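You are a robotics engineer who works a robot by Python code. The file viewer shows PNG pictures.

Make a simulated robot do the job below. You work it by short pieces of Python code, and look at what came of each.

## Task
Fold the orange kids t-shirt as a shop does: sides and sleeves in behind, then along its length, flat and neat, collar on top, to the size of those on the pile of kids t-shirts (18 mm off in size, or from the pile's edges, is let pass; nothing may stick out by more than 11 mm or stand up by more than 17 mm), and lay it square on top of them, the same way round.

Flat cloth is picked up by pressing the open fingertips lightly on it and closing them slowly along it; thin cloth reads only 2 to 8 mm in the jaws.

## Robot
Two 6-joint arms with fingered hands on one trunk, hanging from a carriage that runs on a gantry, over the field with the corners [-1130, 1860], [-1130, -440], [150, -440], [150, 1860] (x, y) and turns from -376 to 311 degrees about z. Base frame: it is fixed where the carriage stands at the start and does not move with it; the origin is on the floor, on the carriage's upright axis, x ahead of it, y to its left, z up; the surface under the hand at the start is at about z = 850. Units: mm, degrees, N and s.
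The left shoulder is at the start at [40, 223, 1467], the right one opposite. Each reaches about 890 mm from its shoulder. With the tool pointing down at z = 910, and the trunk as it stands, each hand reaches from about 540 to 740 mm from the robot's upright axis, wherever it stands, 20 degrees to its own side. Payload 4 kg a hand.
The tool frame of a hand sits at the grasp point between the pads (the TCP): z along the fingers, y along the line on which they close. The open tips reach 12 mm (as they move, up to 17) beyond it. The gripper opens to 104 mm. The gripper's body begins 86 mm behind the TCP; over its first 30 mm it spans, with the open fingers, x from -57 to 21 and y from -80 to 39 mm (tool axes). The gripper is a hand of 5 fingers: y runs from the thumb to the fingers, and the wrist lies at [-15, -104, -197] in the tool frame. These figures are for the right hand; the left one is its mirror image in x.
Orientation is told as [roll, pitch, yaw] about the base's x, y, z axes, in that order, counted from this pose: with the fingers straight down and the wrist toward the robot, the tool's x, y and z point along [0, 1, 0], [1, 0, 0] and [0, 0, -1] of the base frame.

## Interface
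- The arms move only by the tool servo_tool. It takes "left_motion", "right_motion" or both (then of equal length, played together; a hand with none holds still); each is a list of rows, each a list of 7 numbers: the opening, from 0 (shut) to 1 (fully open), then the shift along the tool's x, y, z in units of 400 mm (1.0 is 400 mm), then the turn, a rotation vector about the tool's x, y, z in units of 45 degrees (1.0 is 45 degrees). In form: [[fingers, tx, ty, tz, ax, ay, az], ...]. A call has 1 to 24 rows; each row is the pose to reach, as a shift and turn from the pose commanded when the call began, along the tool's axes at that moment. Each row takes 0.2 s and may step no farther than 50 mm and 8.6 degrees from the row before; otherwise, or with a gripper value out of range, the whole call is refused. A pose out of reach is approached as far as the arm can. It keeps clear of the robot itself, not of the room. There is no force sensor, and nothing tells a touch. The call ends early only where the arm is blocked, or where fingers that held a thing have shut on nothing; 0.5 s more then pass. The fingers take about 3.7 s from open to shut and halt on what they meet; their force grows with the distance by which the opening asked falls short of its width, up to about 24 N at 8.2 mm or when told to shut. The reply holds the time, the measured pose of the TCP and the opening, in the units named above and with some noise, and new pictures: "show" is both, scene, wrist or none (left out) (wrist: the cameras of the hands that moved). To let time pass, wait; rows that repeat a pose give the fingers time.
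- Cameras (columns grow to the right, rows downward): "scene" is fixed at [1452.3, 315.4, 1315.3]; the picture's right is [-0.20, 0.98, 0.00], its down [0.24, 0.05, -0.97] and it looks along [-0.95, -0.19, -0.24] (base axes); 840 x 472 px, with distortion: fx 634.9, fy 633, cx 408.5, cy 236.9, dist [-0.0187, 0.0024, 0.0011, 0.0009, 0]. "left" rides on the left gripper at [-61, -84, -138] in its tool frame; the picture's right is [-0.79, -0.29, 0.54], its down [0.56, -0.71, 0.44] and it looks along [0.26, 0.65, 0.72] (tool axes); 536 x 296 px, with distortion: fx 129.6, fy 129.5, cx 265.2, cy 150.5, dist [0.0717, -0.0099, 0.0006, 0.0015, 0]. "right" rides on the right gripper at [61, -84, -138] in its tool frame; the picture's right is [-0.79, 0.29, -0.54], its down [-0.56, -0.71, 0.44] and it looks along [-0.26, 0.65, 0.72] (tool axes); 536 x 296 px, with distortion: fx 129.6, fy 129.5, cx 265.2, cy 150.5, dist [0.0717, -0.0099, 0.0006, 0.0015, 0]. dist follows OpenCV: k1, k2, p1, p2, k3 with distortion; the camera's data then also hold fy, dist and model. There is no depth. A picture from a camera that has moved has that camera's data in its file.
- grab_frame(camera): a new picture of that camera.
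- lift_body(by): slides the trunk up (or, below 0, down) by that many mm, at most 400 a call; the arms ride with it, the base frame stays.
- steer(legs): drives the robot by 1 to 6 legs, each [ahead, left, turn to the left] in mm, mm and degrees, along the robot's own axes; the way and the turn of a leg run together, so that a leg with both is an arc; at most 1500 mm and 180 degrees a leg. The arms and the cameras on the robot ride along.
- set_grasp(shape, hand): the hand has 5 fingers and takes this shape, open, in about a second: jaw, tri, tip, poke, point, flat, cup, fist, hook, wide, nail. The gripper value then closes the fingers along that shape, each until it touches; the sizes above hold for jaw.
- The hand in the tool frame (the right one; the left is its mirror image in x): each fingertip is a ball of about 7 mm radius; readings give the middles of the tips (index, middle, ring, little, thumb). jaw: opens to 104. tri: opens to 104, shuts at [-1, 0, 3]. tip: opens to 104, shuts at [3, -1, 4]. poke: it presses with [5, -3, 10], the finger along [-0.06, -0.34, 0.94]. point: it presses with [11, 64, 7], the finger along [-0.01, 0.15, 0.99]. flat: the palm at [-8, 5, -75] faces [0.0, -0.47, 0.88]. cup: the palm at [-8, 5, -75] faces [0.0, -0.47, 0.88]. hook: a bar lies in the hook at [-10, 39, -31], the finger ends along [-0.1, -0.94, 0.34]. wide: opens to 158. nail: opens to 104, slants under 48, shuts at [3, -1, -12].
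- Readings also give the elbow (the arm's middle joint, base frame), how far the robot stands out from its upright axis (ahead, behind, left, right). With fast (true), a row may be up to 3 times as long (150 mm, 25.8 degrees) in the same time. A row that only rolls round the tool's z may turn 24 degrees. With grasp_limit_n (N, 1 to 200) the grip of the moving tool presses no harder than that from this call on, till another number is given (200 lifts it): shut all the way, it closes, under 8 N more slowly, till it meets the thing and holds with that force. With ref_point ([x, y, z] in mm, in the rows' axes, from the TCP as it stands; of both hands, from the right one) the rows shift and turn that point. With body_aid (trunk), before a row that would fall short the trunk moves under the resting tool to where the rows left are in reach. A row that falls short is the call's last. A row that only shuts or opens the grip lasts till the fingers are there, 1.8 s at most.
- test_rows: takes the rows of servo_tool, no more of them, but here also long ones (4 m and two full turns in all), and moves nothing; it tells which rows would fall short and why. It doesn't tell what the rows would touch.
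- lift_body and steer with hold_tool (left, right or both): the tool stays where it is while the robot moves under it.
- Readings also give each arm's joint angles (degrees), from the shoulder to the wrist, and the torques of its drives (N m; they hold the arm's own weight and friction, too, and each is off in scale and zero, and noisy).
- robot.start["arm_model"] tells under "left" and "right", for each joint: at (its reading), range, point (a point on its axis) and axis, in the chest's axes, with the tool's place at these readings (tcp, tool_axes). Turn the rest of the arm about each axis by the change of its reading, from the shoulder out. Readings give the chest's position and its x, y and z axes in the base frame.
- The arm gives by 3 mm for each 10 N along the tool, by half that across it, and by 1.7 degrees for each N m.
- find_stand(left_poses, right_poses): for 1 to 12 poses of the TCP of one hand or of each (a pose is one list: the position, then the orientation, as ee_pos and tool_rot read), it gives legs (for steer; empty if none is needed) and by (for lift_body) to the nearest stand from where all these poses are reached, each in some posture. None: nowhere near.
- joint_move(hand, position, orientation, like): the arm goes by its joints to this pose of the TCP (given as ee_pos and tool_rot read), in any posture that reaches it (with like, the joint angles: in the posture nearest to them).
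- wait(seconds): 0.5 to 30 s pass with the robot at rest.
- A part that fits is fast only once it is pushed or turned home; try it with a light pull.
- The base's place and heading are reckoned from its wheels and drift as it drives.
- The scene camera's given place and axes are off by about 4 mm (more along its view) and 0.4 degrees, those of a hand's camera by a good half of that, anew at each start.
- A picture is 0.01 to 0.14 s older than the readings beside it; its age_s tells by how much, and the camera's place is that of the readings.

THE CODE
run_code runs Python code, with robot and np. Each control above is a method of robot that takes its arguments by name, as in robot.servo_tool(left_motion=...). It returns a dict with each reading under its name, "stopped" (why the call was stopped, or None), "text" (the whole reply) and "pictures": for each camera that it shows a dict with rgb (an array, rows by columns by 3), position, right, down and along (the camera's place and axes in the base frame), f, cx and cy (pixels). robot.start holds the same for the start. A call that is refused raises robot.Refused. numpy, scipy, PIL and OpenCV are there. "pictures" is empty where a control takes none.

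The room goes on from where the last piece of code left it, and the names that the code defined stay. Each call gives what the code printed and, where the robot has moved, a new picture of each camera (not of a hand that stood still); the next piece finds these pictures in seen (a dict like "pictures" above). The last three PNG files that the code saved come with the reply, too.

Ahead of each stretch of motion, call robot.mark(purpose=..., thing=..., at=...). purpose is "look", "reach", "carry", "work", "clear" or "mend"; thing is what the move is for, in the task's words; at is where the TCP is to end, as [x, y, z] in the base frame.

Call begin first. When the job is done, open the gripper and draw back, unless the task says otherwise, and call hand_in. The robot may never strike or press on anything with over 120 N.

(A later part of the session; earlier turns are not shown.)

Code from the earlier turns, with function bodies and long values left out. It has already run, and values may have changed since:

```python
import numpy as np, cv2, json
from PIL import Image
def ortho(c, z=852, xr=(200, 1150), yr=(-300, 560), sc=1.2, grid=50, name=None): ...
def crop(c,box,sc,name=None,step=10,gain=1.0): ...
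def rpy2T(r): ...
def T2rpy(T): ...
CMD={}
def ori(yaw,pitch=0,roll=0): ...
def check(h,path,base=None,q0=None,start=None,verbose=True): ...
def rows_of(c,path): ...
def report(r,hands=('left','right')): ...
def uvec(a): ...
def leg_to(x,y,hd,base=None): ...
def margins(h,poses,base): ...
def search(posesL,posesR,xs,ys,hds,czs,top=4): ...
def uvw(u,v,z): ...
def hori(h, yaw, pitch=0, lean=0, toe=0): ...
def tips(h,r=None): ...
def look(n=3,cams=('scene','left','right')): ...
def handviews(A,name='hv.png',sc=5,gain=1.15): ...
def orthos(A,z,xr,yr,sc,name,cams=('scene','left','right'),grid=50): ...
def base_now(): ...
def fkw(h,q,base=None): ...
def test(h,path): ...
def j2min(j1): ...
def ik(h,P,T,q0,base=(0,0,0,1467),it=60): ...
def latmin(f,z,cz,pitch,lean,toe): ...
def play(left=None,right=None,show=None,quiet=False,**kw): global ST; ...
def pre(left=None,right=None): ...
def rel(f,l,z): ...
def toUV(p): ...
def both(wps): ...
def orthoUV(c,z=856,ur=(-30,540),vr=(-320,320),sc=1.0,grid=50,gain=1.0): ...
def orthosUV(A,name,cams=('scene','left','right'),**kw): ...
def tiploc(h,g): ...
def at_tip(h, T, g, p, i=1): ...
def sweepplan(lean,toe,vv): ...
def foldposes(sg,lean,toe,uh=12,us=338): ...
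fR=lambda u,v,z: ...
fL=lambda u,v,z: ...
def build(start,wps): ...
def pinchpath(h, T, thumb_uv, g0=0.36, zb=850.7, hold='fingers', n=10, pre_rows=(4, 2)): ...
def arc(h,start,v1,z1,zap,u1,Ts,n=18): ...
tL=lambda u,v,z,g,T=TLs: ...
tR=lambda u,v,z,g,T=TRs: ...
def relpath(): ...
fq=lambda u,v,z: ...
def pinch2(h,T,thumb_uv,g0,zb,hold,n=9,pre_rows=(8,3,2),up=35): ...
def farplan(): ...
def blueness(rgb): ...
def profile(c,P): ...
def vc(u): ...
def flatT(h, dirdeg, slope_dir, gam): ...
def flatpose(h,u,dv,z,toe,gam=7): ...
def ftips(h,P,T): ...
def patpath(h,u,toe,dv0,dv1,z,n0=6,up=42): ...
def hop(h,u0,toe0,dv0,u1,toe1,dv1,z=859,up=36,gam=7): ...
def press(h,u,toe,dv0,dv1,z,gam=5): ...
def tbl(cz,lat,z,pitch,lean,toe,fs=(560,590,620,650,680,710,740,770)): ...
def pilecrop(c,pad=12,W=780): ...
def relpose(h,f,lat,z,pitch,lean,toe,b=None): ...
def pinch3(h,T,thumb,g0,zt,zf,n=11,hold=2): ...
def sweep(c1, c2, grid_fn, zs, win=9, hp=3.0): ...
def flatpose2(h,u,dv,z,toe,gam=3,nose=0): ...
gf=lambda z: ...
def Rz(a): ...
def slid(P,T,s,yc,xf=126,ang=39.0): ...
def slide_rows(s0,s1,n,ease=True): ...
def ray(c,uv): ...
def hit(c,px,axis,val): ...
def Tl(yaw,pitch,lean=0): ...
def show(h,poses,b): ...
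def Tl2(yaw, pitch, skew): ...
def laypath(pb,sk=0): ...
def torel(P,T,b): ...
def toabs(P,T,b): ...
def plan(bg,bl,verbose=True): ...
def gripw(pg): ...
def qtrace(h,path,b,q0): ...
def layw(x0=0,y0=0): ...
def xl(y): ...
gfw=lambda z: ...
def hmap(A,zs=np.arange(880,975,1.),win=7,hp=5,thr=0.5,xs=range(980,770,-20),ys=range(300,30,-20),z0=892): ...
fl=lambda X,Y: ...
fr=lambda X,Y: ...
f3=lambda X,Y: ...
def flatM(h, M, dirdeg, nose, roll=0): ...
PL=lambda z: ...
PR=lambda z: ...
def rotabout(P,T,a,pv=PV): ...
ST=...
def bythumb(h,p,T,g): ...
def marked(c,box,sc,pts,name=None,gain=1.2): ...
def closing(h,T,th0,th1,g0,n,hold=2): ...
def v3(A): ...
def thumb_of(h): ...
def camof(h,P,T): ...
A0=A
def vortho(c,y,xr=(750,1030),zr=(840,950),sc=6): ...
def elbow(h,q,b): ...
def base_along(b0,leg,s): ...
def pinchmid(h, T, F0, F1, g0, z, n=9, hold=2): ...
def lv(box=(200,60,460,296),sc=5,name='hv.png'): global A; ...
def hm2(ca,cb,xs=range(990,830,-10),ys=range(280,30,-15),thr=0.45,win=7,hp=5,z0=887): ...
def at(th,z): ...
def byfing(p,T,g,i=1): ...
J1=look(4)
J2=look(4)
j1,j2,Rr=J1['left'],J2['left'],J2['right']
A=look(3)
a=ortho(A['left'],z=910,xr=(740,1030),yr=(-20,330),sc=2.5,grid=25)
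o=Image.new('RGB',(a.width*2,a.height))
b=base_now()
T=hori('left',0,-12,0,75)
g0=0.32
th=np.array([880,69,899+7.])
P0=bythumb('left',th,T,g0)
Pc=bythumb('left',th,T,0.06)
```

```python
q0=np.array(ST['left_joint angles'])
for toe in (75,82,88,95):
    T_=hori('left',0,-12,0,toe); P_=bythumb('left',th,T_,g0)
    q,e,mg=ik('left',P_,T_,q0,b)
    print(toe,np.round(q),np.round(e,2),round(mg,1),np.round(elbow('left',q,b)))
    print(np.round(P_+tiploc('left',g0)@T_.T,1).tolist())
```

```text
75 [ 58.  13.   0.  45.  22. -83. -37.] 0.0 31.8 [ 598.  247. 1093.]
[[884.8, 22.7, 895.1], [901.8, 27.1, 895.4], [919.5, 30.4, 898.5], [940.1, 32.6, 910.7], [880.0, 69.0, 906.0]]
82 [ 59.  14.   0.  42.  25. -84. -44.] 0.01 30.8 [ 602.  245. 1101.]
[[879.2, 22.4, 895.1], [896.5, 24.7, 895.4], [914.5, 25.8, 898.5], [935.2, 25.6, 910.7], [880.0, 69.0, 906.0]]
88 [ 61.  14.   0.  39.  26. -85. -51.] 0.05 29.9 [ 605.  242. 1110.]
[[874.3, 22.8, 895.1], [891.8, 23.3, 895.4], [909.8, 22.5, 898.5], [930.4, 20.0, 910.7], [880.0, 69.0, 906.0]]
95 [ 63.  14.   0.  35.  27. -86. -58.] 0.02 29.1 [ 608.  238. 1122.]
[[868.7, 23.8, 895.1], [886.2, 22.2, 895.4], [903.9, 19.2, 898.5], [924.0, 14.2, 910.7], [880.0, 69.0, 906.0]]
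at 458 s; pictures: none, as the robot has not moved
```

```python
T=hori('left',0,-12,0,85); th=np.array([880,69,899+7.]); g0=0.32
P0=bythumb('left',th,T,g0)
robot.mark(purpose='mend',thing='orange kids t-shirt: pinch the fold to square it on the pile',at=[float(v) for v in P0])
pl=build(CMD['left'],[(8,[893,120,985],hori('left',0,-4,0,58),g0),(6,P0+[0,-1,30],T,g0),(5,P0,T,g0)])
if pre(pl):
    r=play(pl)
    print(np.round(tips('left'),1))
    A=look(3); crop(A['left'],(170,110,380,296),6,'hv.png',step=0,gain=1.2); crop(A['right'],(0,0,150,110),8,'o.png',step=0,gain=1.15); crop(A['scene'],(200,340,500,472),5,'s.png',step=0,gain=1.1)
```

```text
left: rows 19 margin 21.8 at 8 q=[ 47.  22.   0.  75.  29. -93. -18.] err 0.0 step 21.4mm 5.9deg dq 7.0 elbow z 1020
t 462.5 stopped None base [149.5, 291.3, -46.9] chest 1245.5
  left [882.4, 45.8, 903.7] [0.0, 12.0, -84.9] w 34.4 dev [ 0.3  0.7 -0.1] q [60.2, 13.6, 0.0, 40.6, 25.4, -84.6, -47.3]
[[876.   22.4 893.8]
 [893.6  23.9 895.2]
 [912.3  25.1 899.2]
 [931.9  23.5 910.2]
 [880.4  69.8 905.8]]
at 463 s; pictures: scene, left, hv.png, o.png, s.png
```

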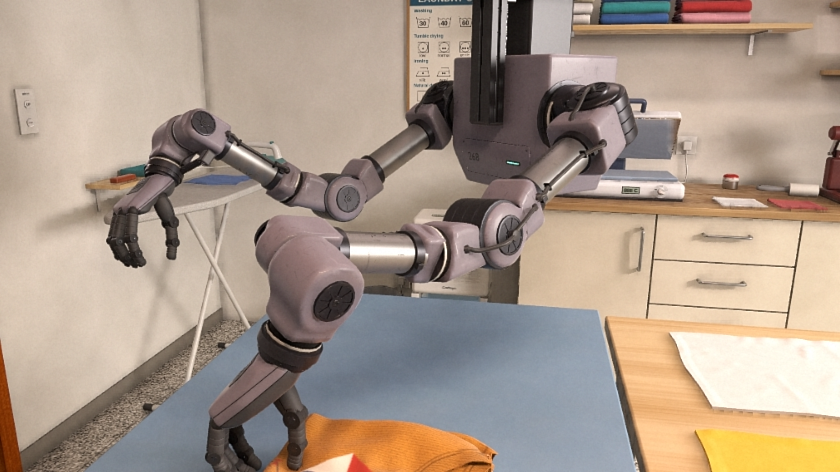

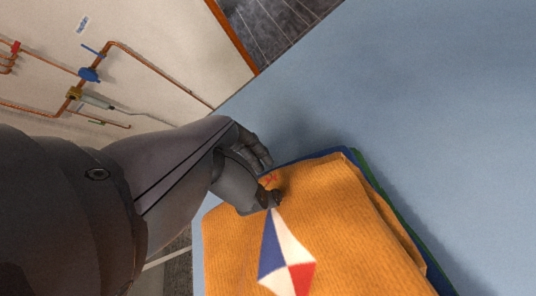

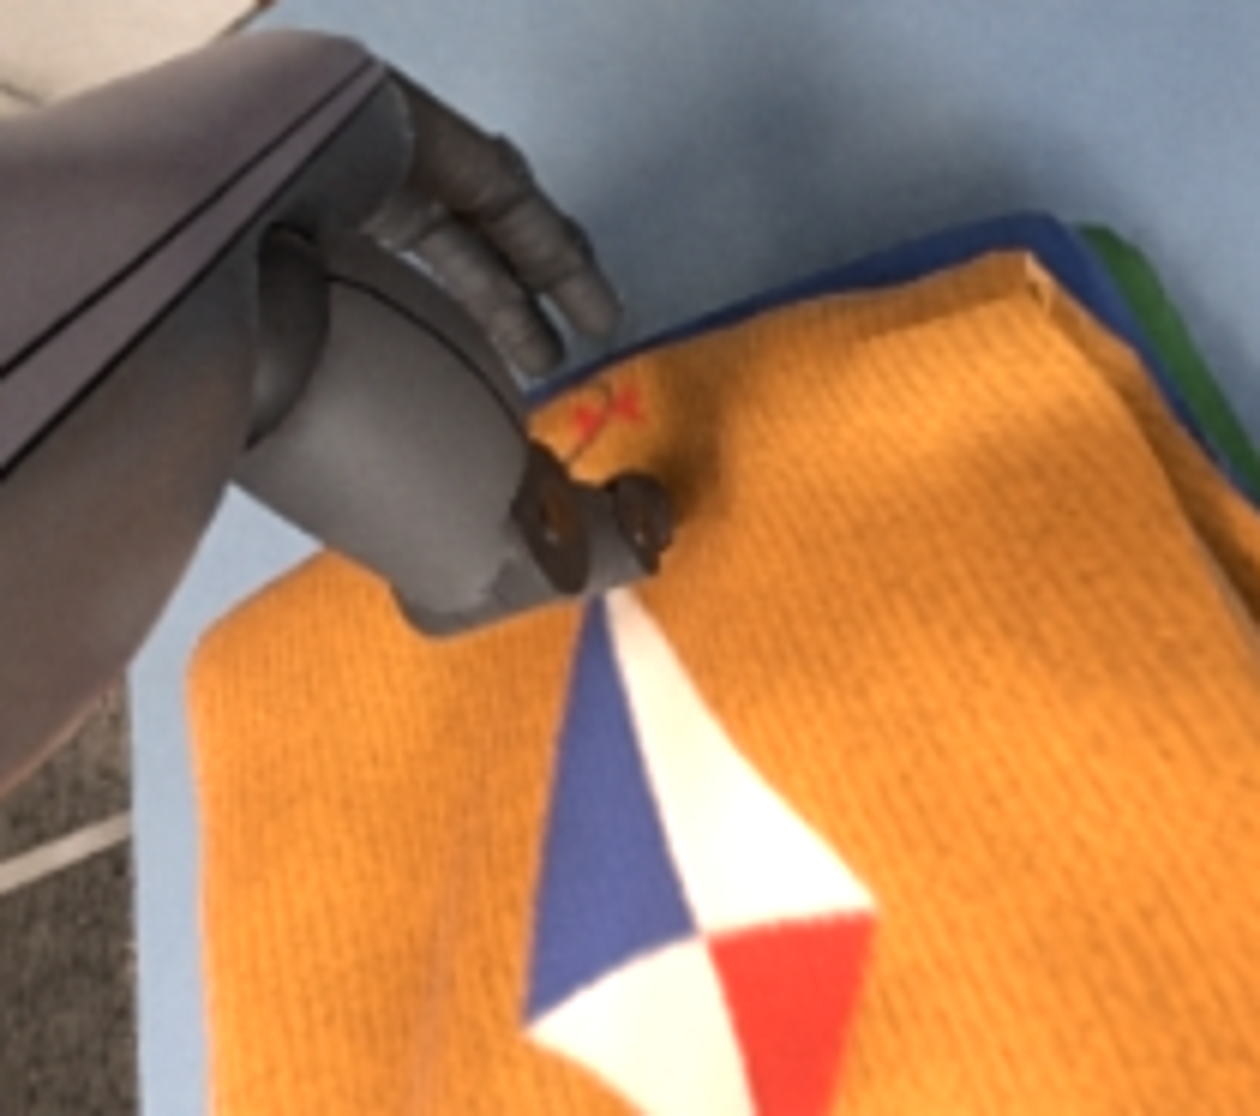

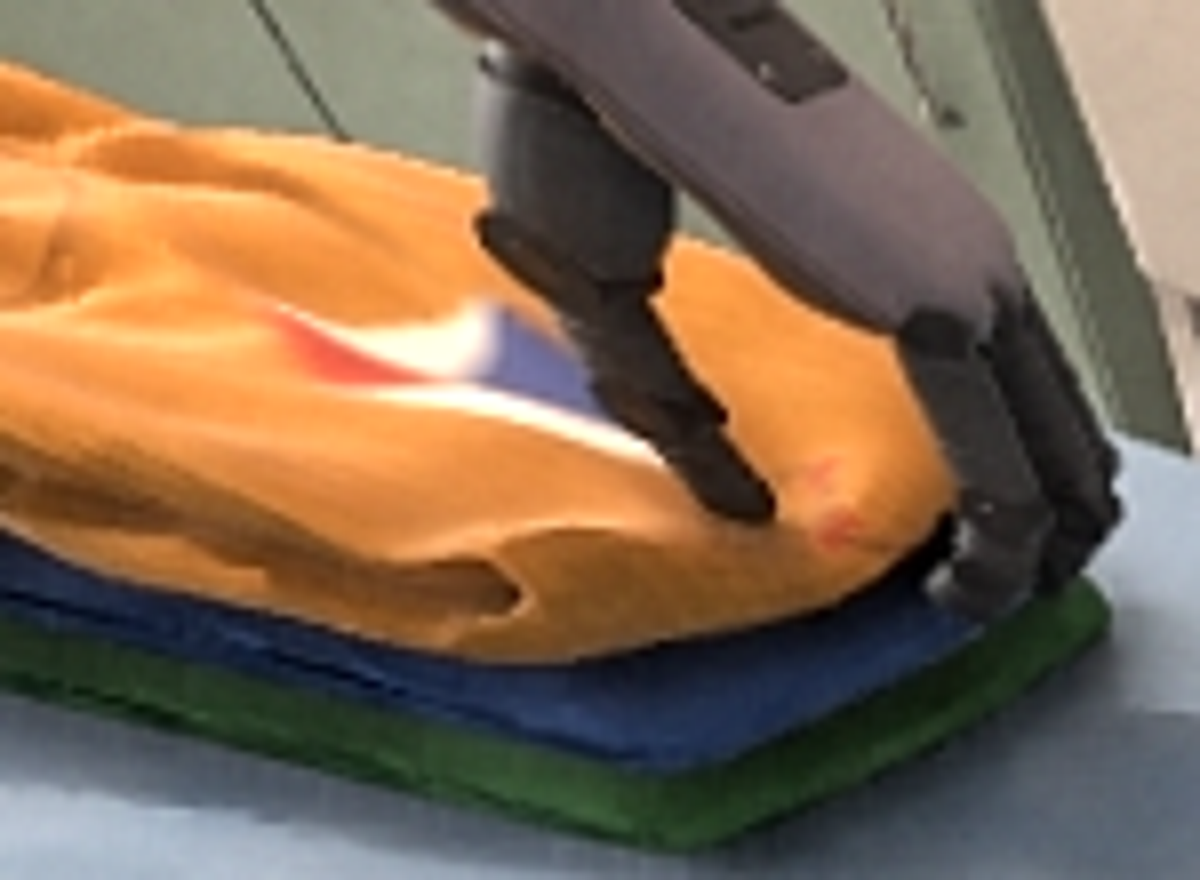

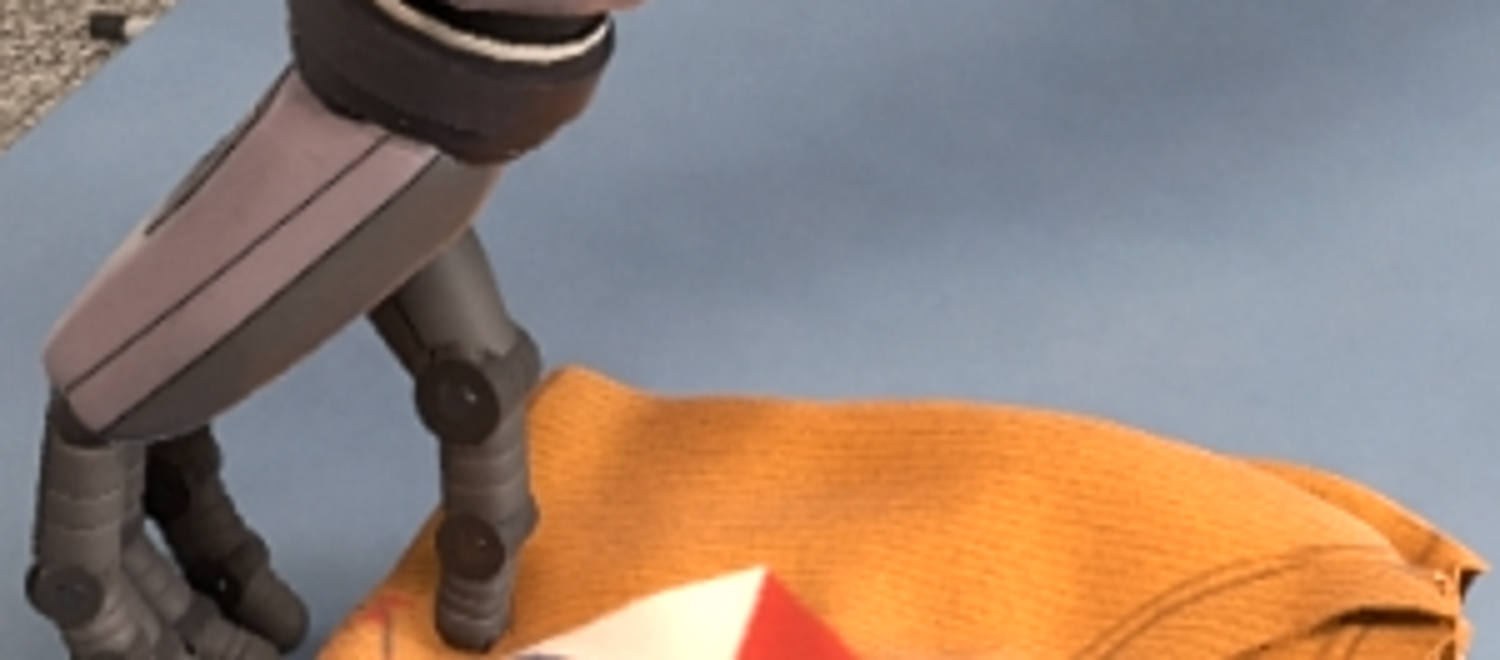

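```python
pl=closing('left',T,th,th+[0,0,0.5],g0,8,2)
r=play(pl)
print(np.round(tips('left'),1))
A=look(3); crop(A['left'],(170,110,380,296),6,'hv.png',step=0,gain=1.2); crop(A['right'],(0,0,150,110),8,'o.png',step=0,gain=1.15); crop(A['scene'],(200,340,500,472),5,'s.png',step=0,gain=1.1)
```

```text
t 465.4 stopped None base [149.5, 291.3, -46.9] chest 1245.5
  left [880.9, 59.9, 906.8] [0.0, 11.9, -84.9] w 6.7 dev [ 0.1  0.5 -0.3] q [56.9, 15.0, 0.0, 47.3, 26.8, -87.8, -46.2]
[[875.8  49.7 900.4]
 [891.8  53.5 902.6]
 [907.3  56.6 904.5]
 [926.5  54.4 917. ]
 [879.7  65.3 907.3]]
at 465 s; pictures: scene, left, hv.png, o.png, s.png
```

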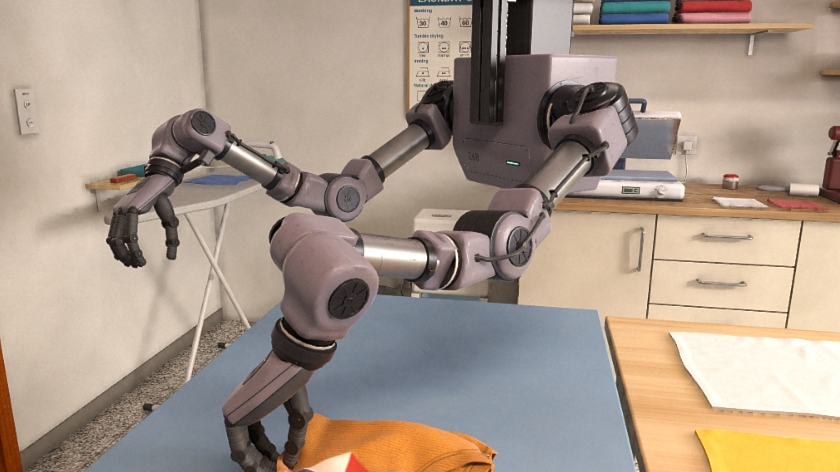

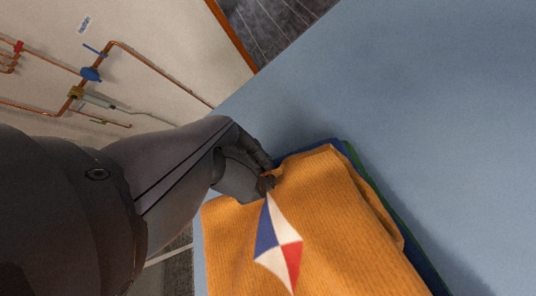

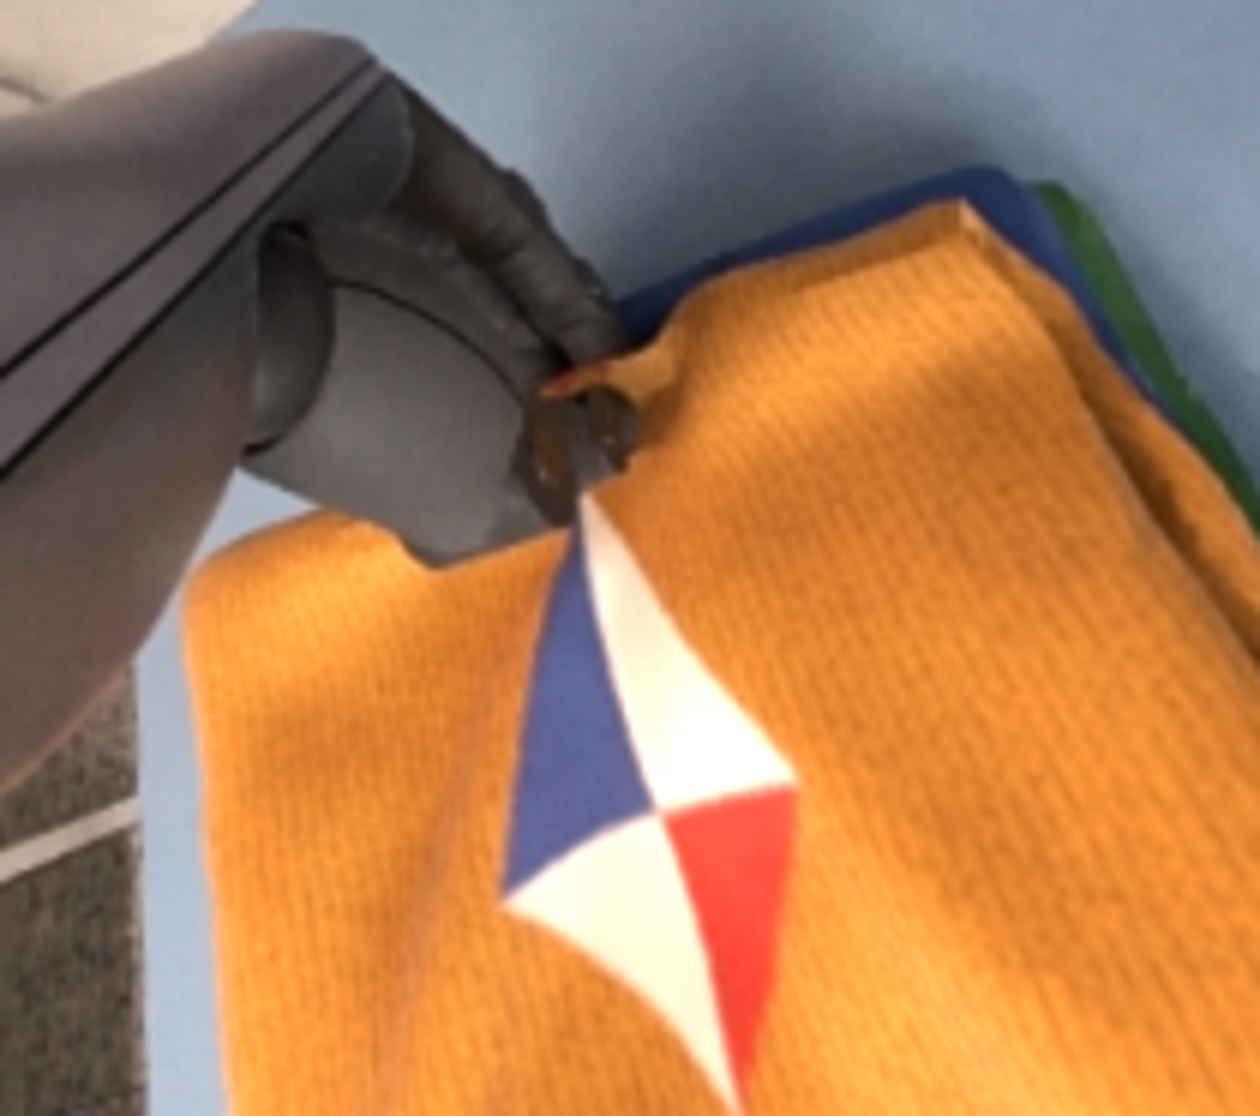

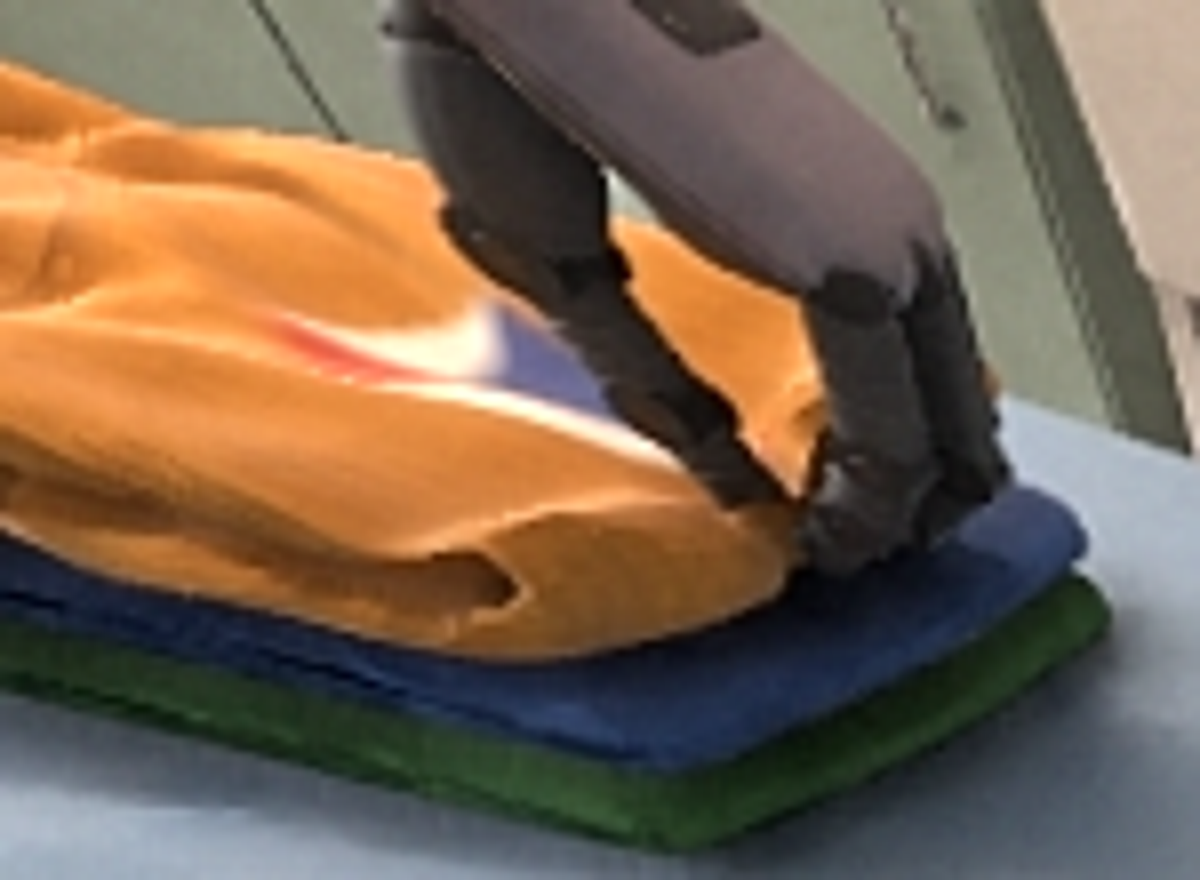

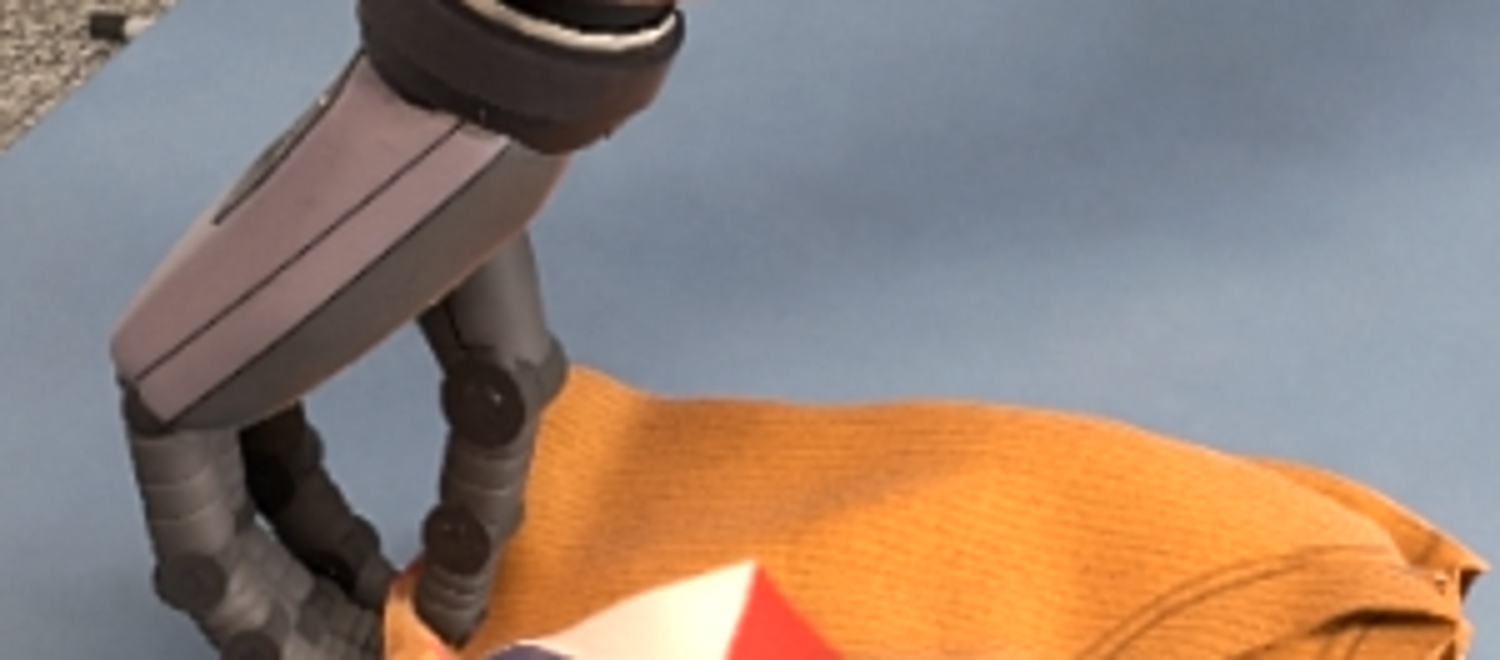

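```python
A0=A
Pc=CMD['left'][0].copy()
T2=hori('left',0,-12,0,88)
robot.mark(purpose='mend',thing='orange kids t-shirt: square it on the pile',at=[float(v) for v in Pc+[-12,-12,2]])
pl=build(CMD['left'],[(3,Pc+[-2,-4,5],hori('left',0,-12,0,86),0),(6,Pc+[-12,-12,3],T2,0)])
r=play(pl)
A=look(3); crop(A['left'],(170,110,380,296),6,'hv.png',step=0,gain=1.2); crop(A['right'],(0,0,150,110),8,'o.png',step=0,gain=1.15); crop(A['scene'],(200,340,500,472),5,'s.png',step=0,gain=1.1)
```

```text
t 467.5 stopped None base [149.5, 291.3, -46.9] chest 1245.5
  left [869.3, 48.4, 910.2] [0.1, 12.0, -87.7] w 6.3 dev [0.5 1.  0.1] q [56.7, 13.6, 0.0, 48.9, 26.5, -89.4, -47.3]
at 468 s; pictures: scene, left, hv.png, o.png, s.png
```

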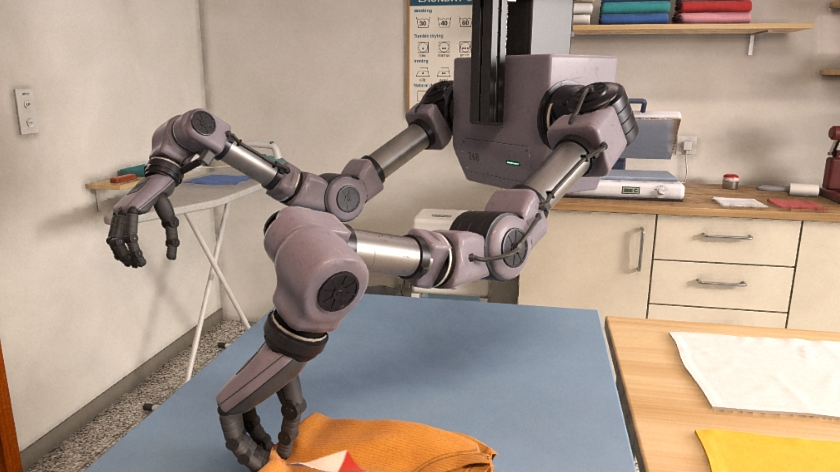

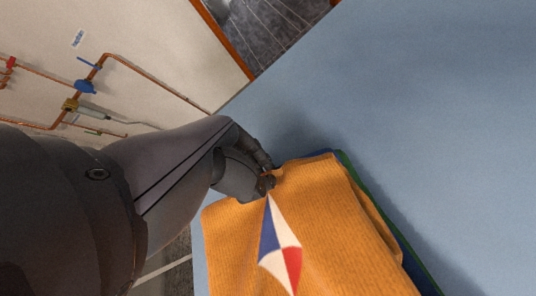

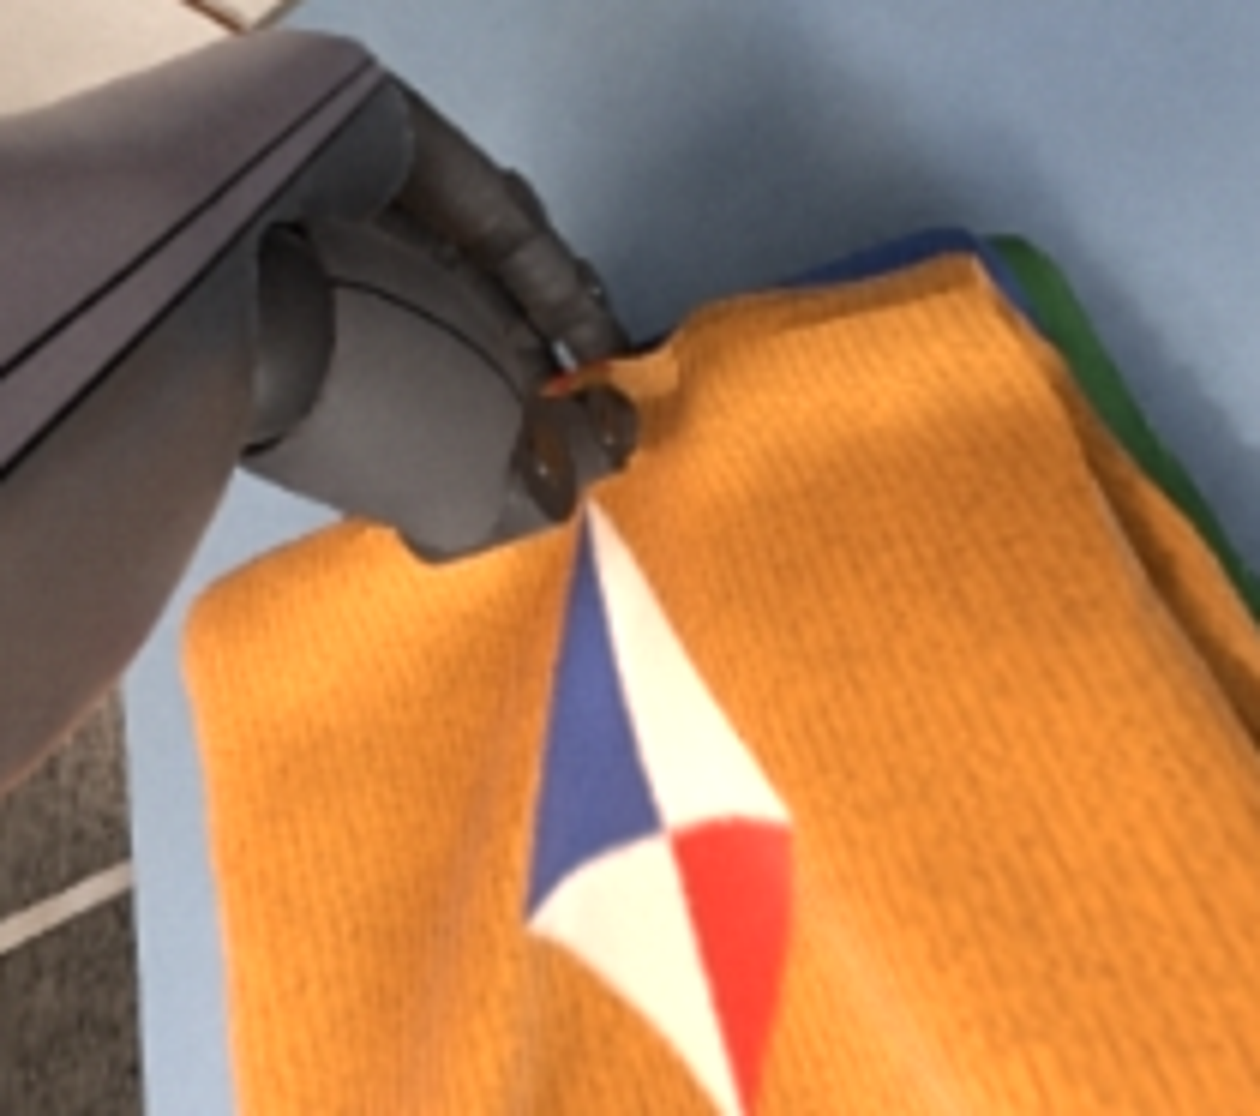

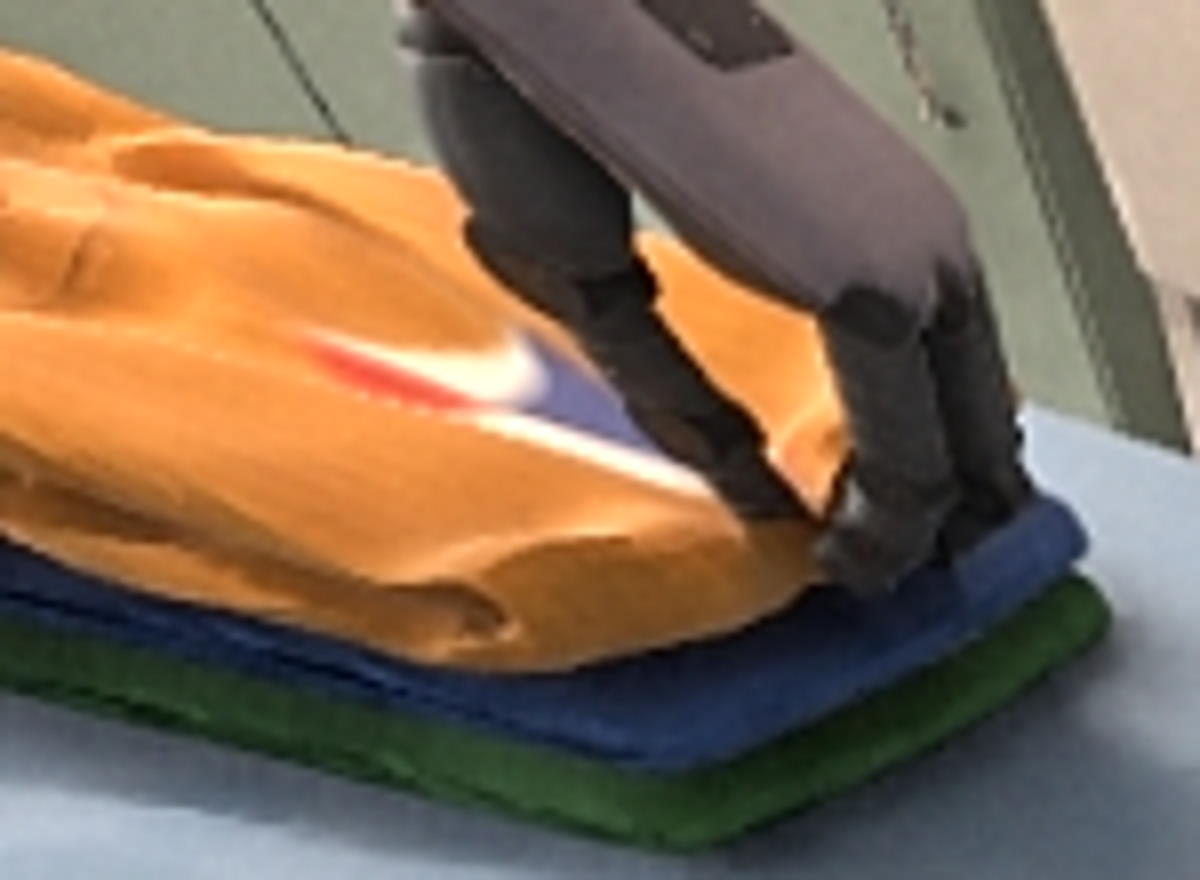

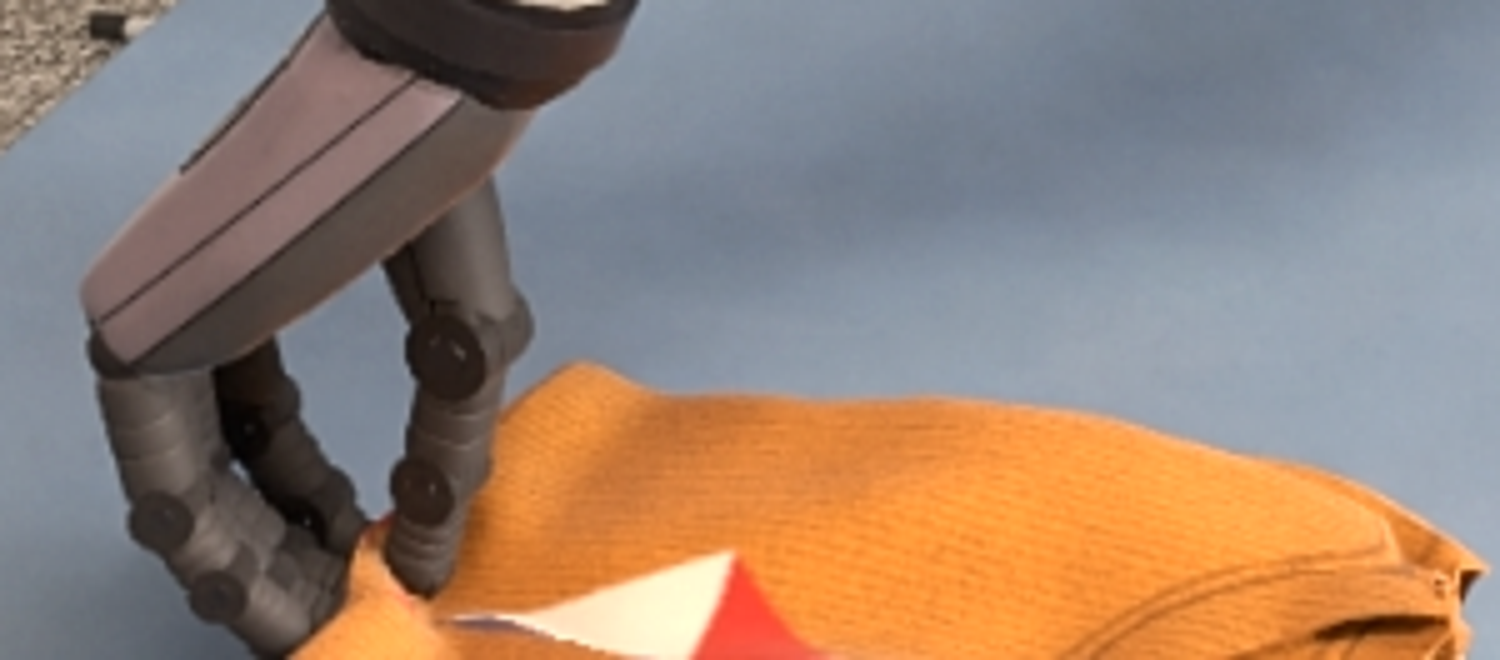

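```python
a=ortho(A0['left'],z=912,xr=(750,1020),yr=(0,220),sc=3.5,grid=25)
b_=ortho(A['left'],z=912,xr=(750,1020),yr=(0,220),sc=3.5,grid=25)
o=Image.new('RGB',(a.width*2,a.height)); o.paste(a,(0,0)); o.paste(b_,(a.width,0)); o.save('o.png')
print(A0['left']['position'],A['left']['position'])
a=crop(A0['scene'],(250,400,520,472),6,step=10,gain=1.1); b_=crop(A['scene'],(250,400,520,472),6,step=10,gain=1.1)
o=Image.new('RGB',(a.width,a.height*2)); o.paste(a,(0,0)); o.paste(b_,(0,a.height)); o.save('s.png')
```

```text
[ 816.3  107.  1058.4] [ 806.8   98.7 1061.7]
at 468 s; pictures: o.png, s.png
```

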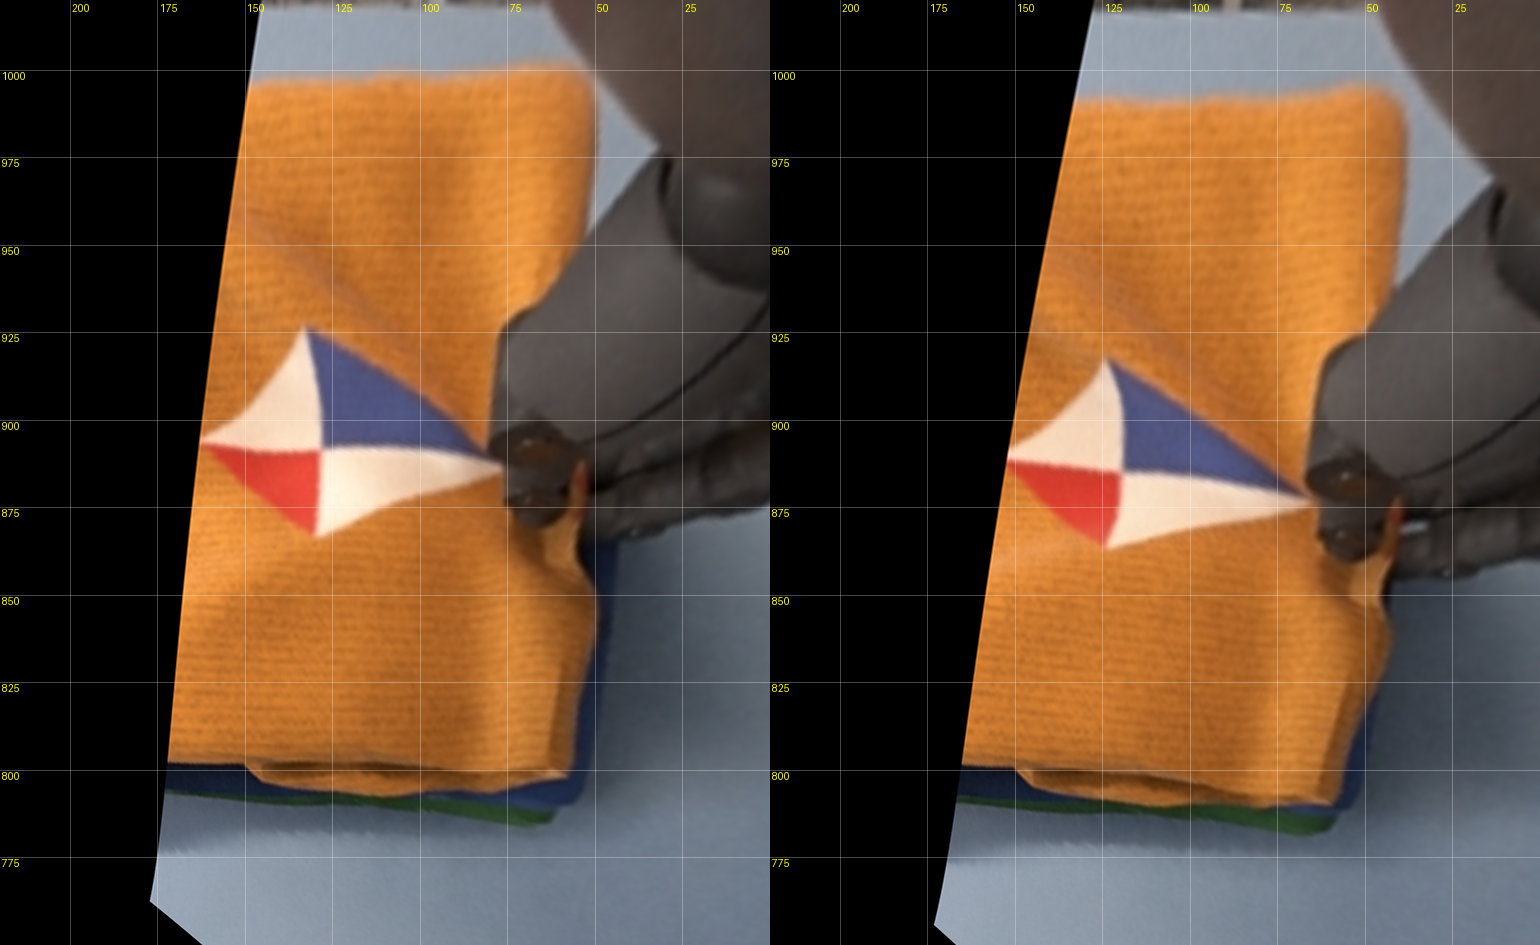

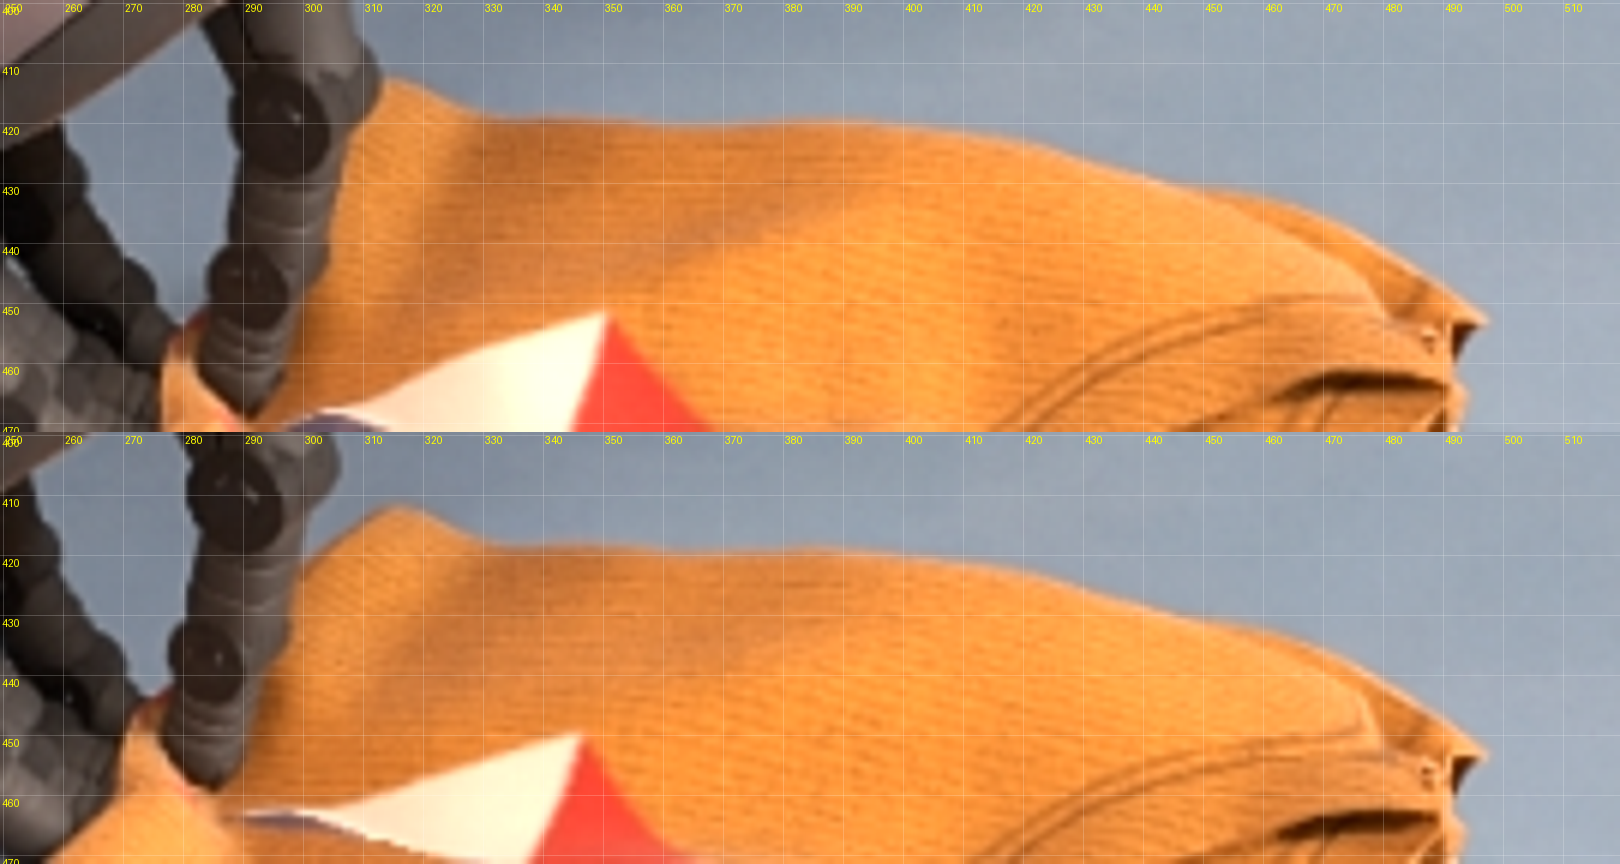

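```python
Pc=CMD['left'][0].copy()
T3=hori('left',0,-12,0,86)
P1=Pc+[-1,-4,-1]
th1=P1+T3@tiploc('left',0.06)[4]
pl=build(CMD['left'],[(3,P1,T3,0)])
for g in (0.06,0.12,0.18,0.24):
    pl.append((bythumb('left',th1,T3,g),T3,g))
st=list(pl[-1])
Pv=np.array([905,265,1020.]); Tv=hori('left',0,8,0,12)
pl+=build(st,[(4,st[0]+[0,-2,42],T3,0.3),(6,[890,140,1000],hori('left',0,-2,0,52),0.3),(7,Pv,Tv,0.3)])
robot.mark(purpose='mend',thing='orange kids t-shirt: let go of the fold, over to the near shoulder',at=[905,265,1020])
if pre(pl):
    r=play(pl)
    A=look(3)
    crop(A['scene'],(240,360,540,472),5,'s.png',step=0,gain=1.1)
    crop(A['right'],(0,0,150,110),8,'hv.png',step=0,gain=1.15)
    ortho(A['left'],z=912,xr=(750,1020),yr=(0,320),sc=4,grid=25,name='o.png')
```

```text
left: rows 24 margin 20.1 at 14 q=[ 47.  21.   0.  77.  28. -95. -18.] err 0.0 step 25.6mm 5.9deg dq 7.6 elbow z 1023
t 472.8 stopped None base [149.5, 291.3, -46.9] chest 1245.5
  left [906.0, 265.8, 1020.4] [-0.4, -8.0, -12.0] w 30.3 dev [1.  0.8 0.4] q [20.1, 45.0, 0.0, 107.0, 19.0, -88.4, 40.4]
at 473 s; pictures: scene, left, s.png, hv.png, o.png
```

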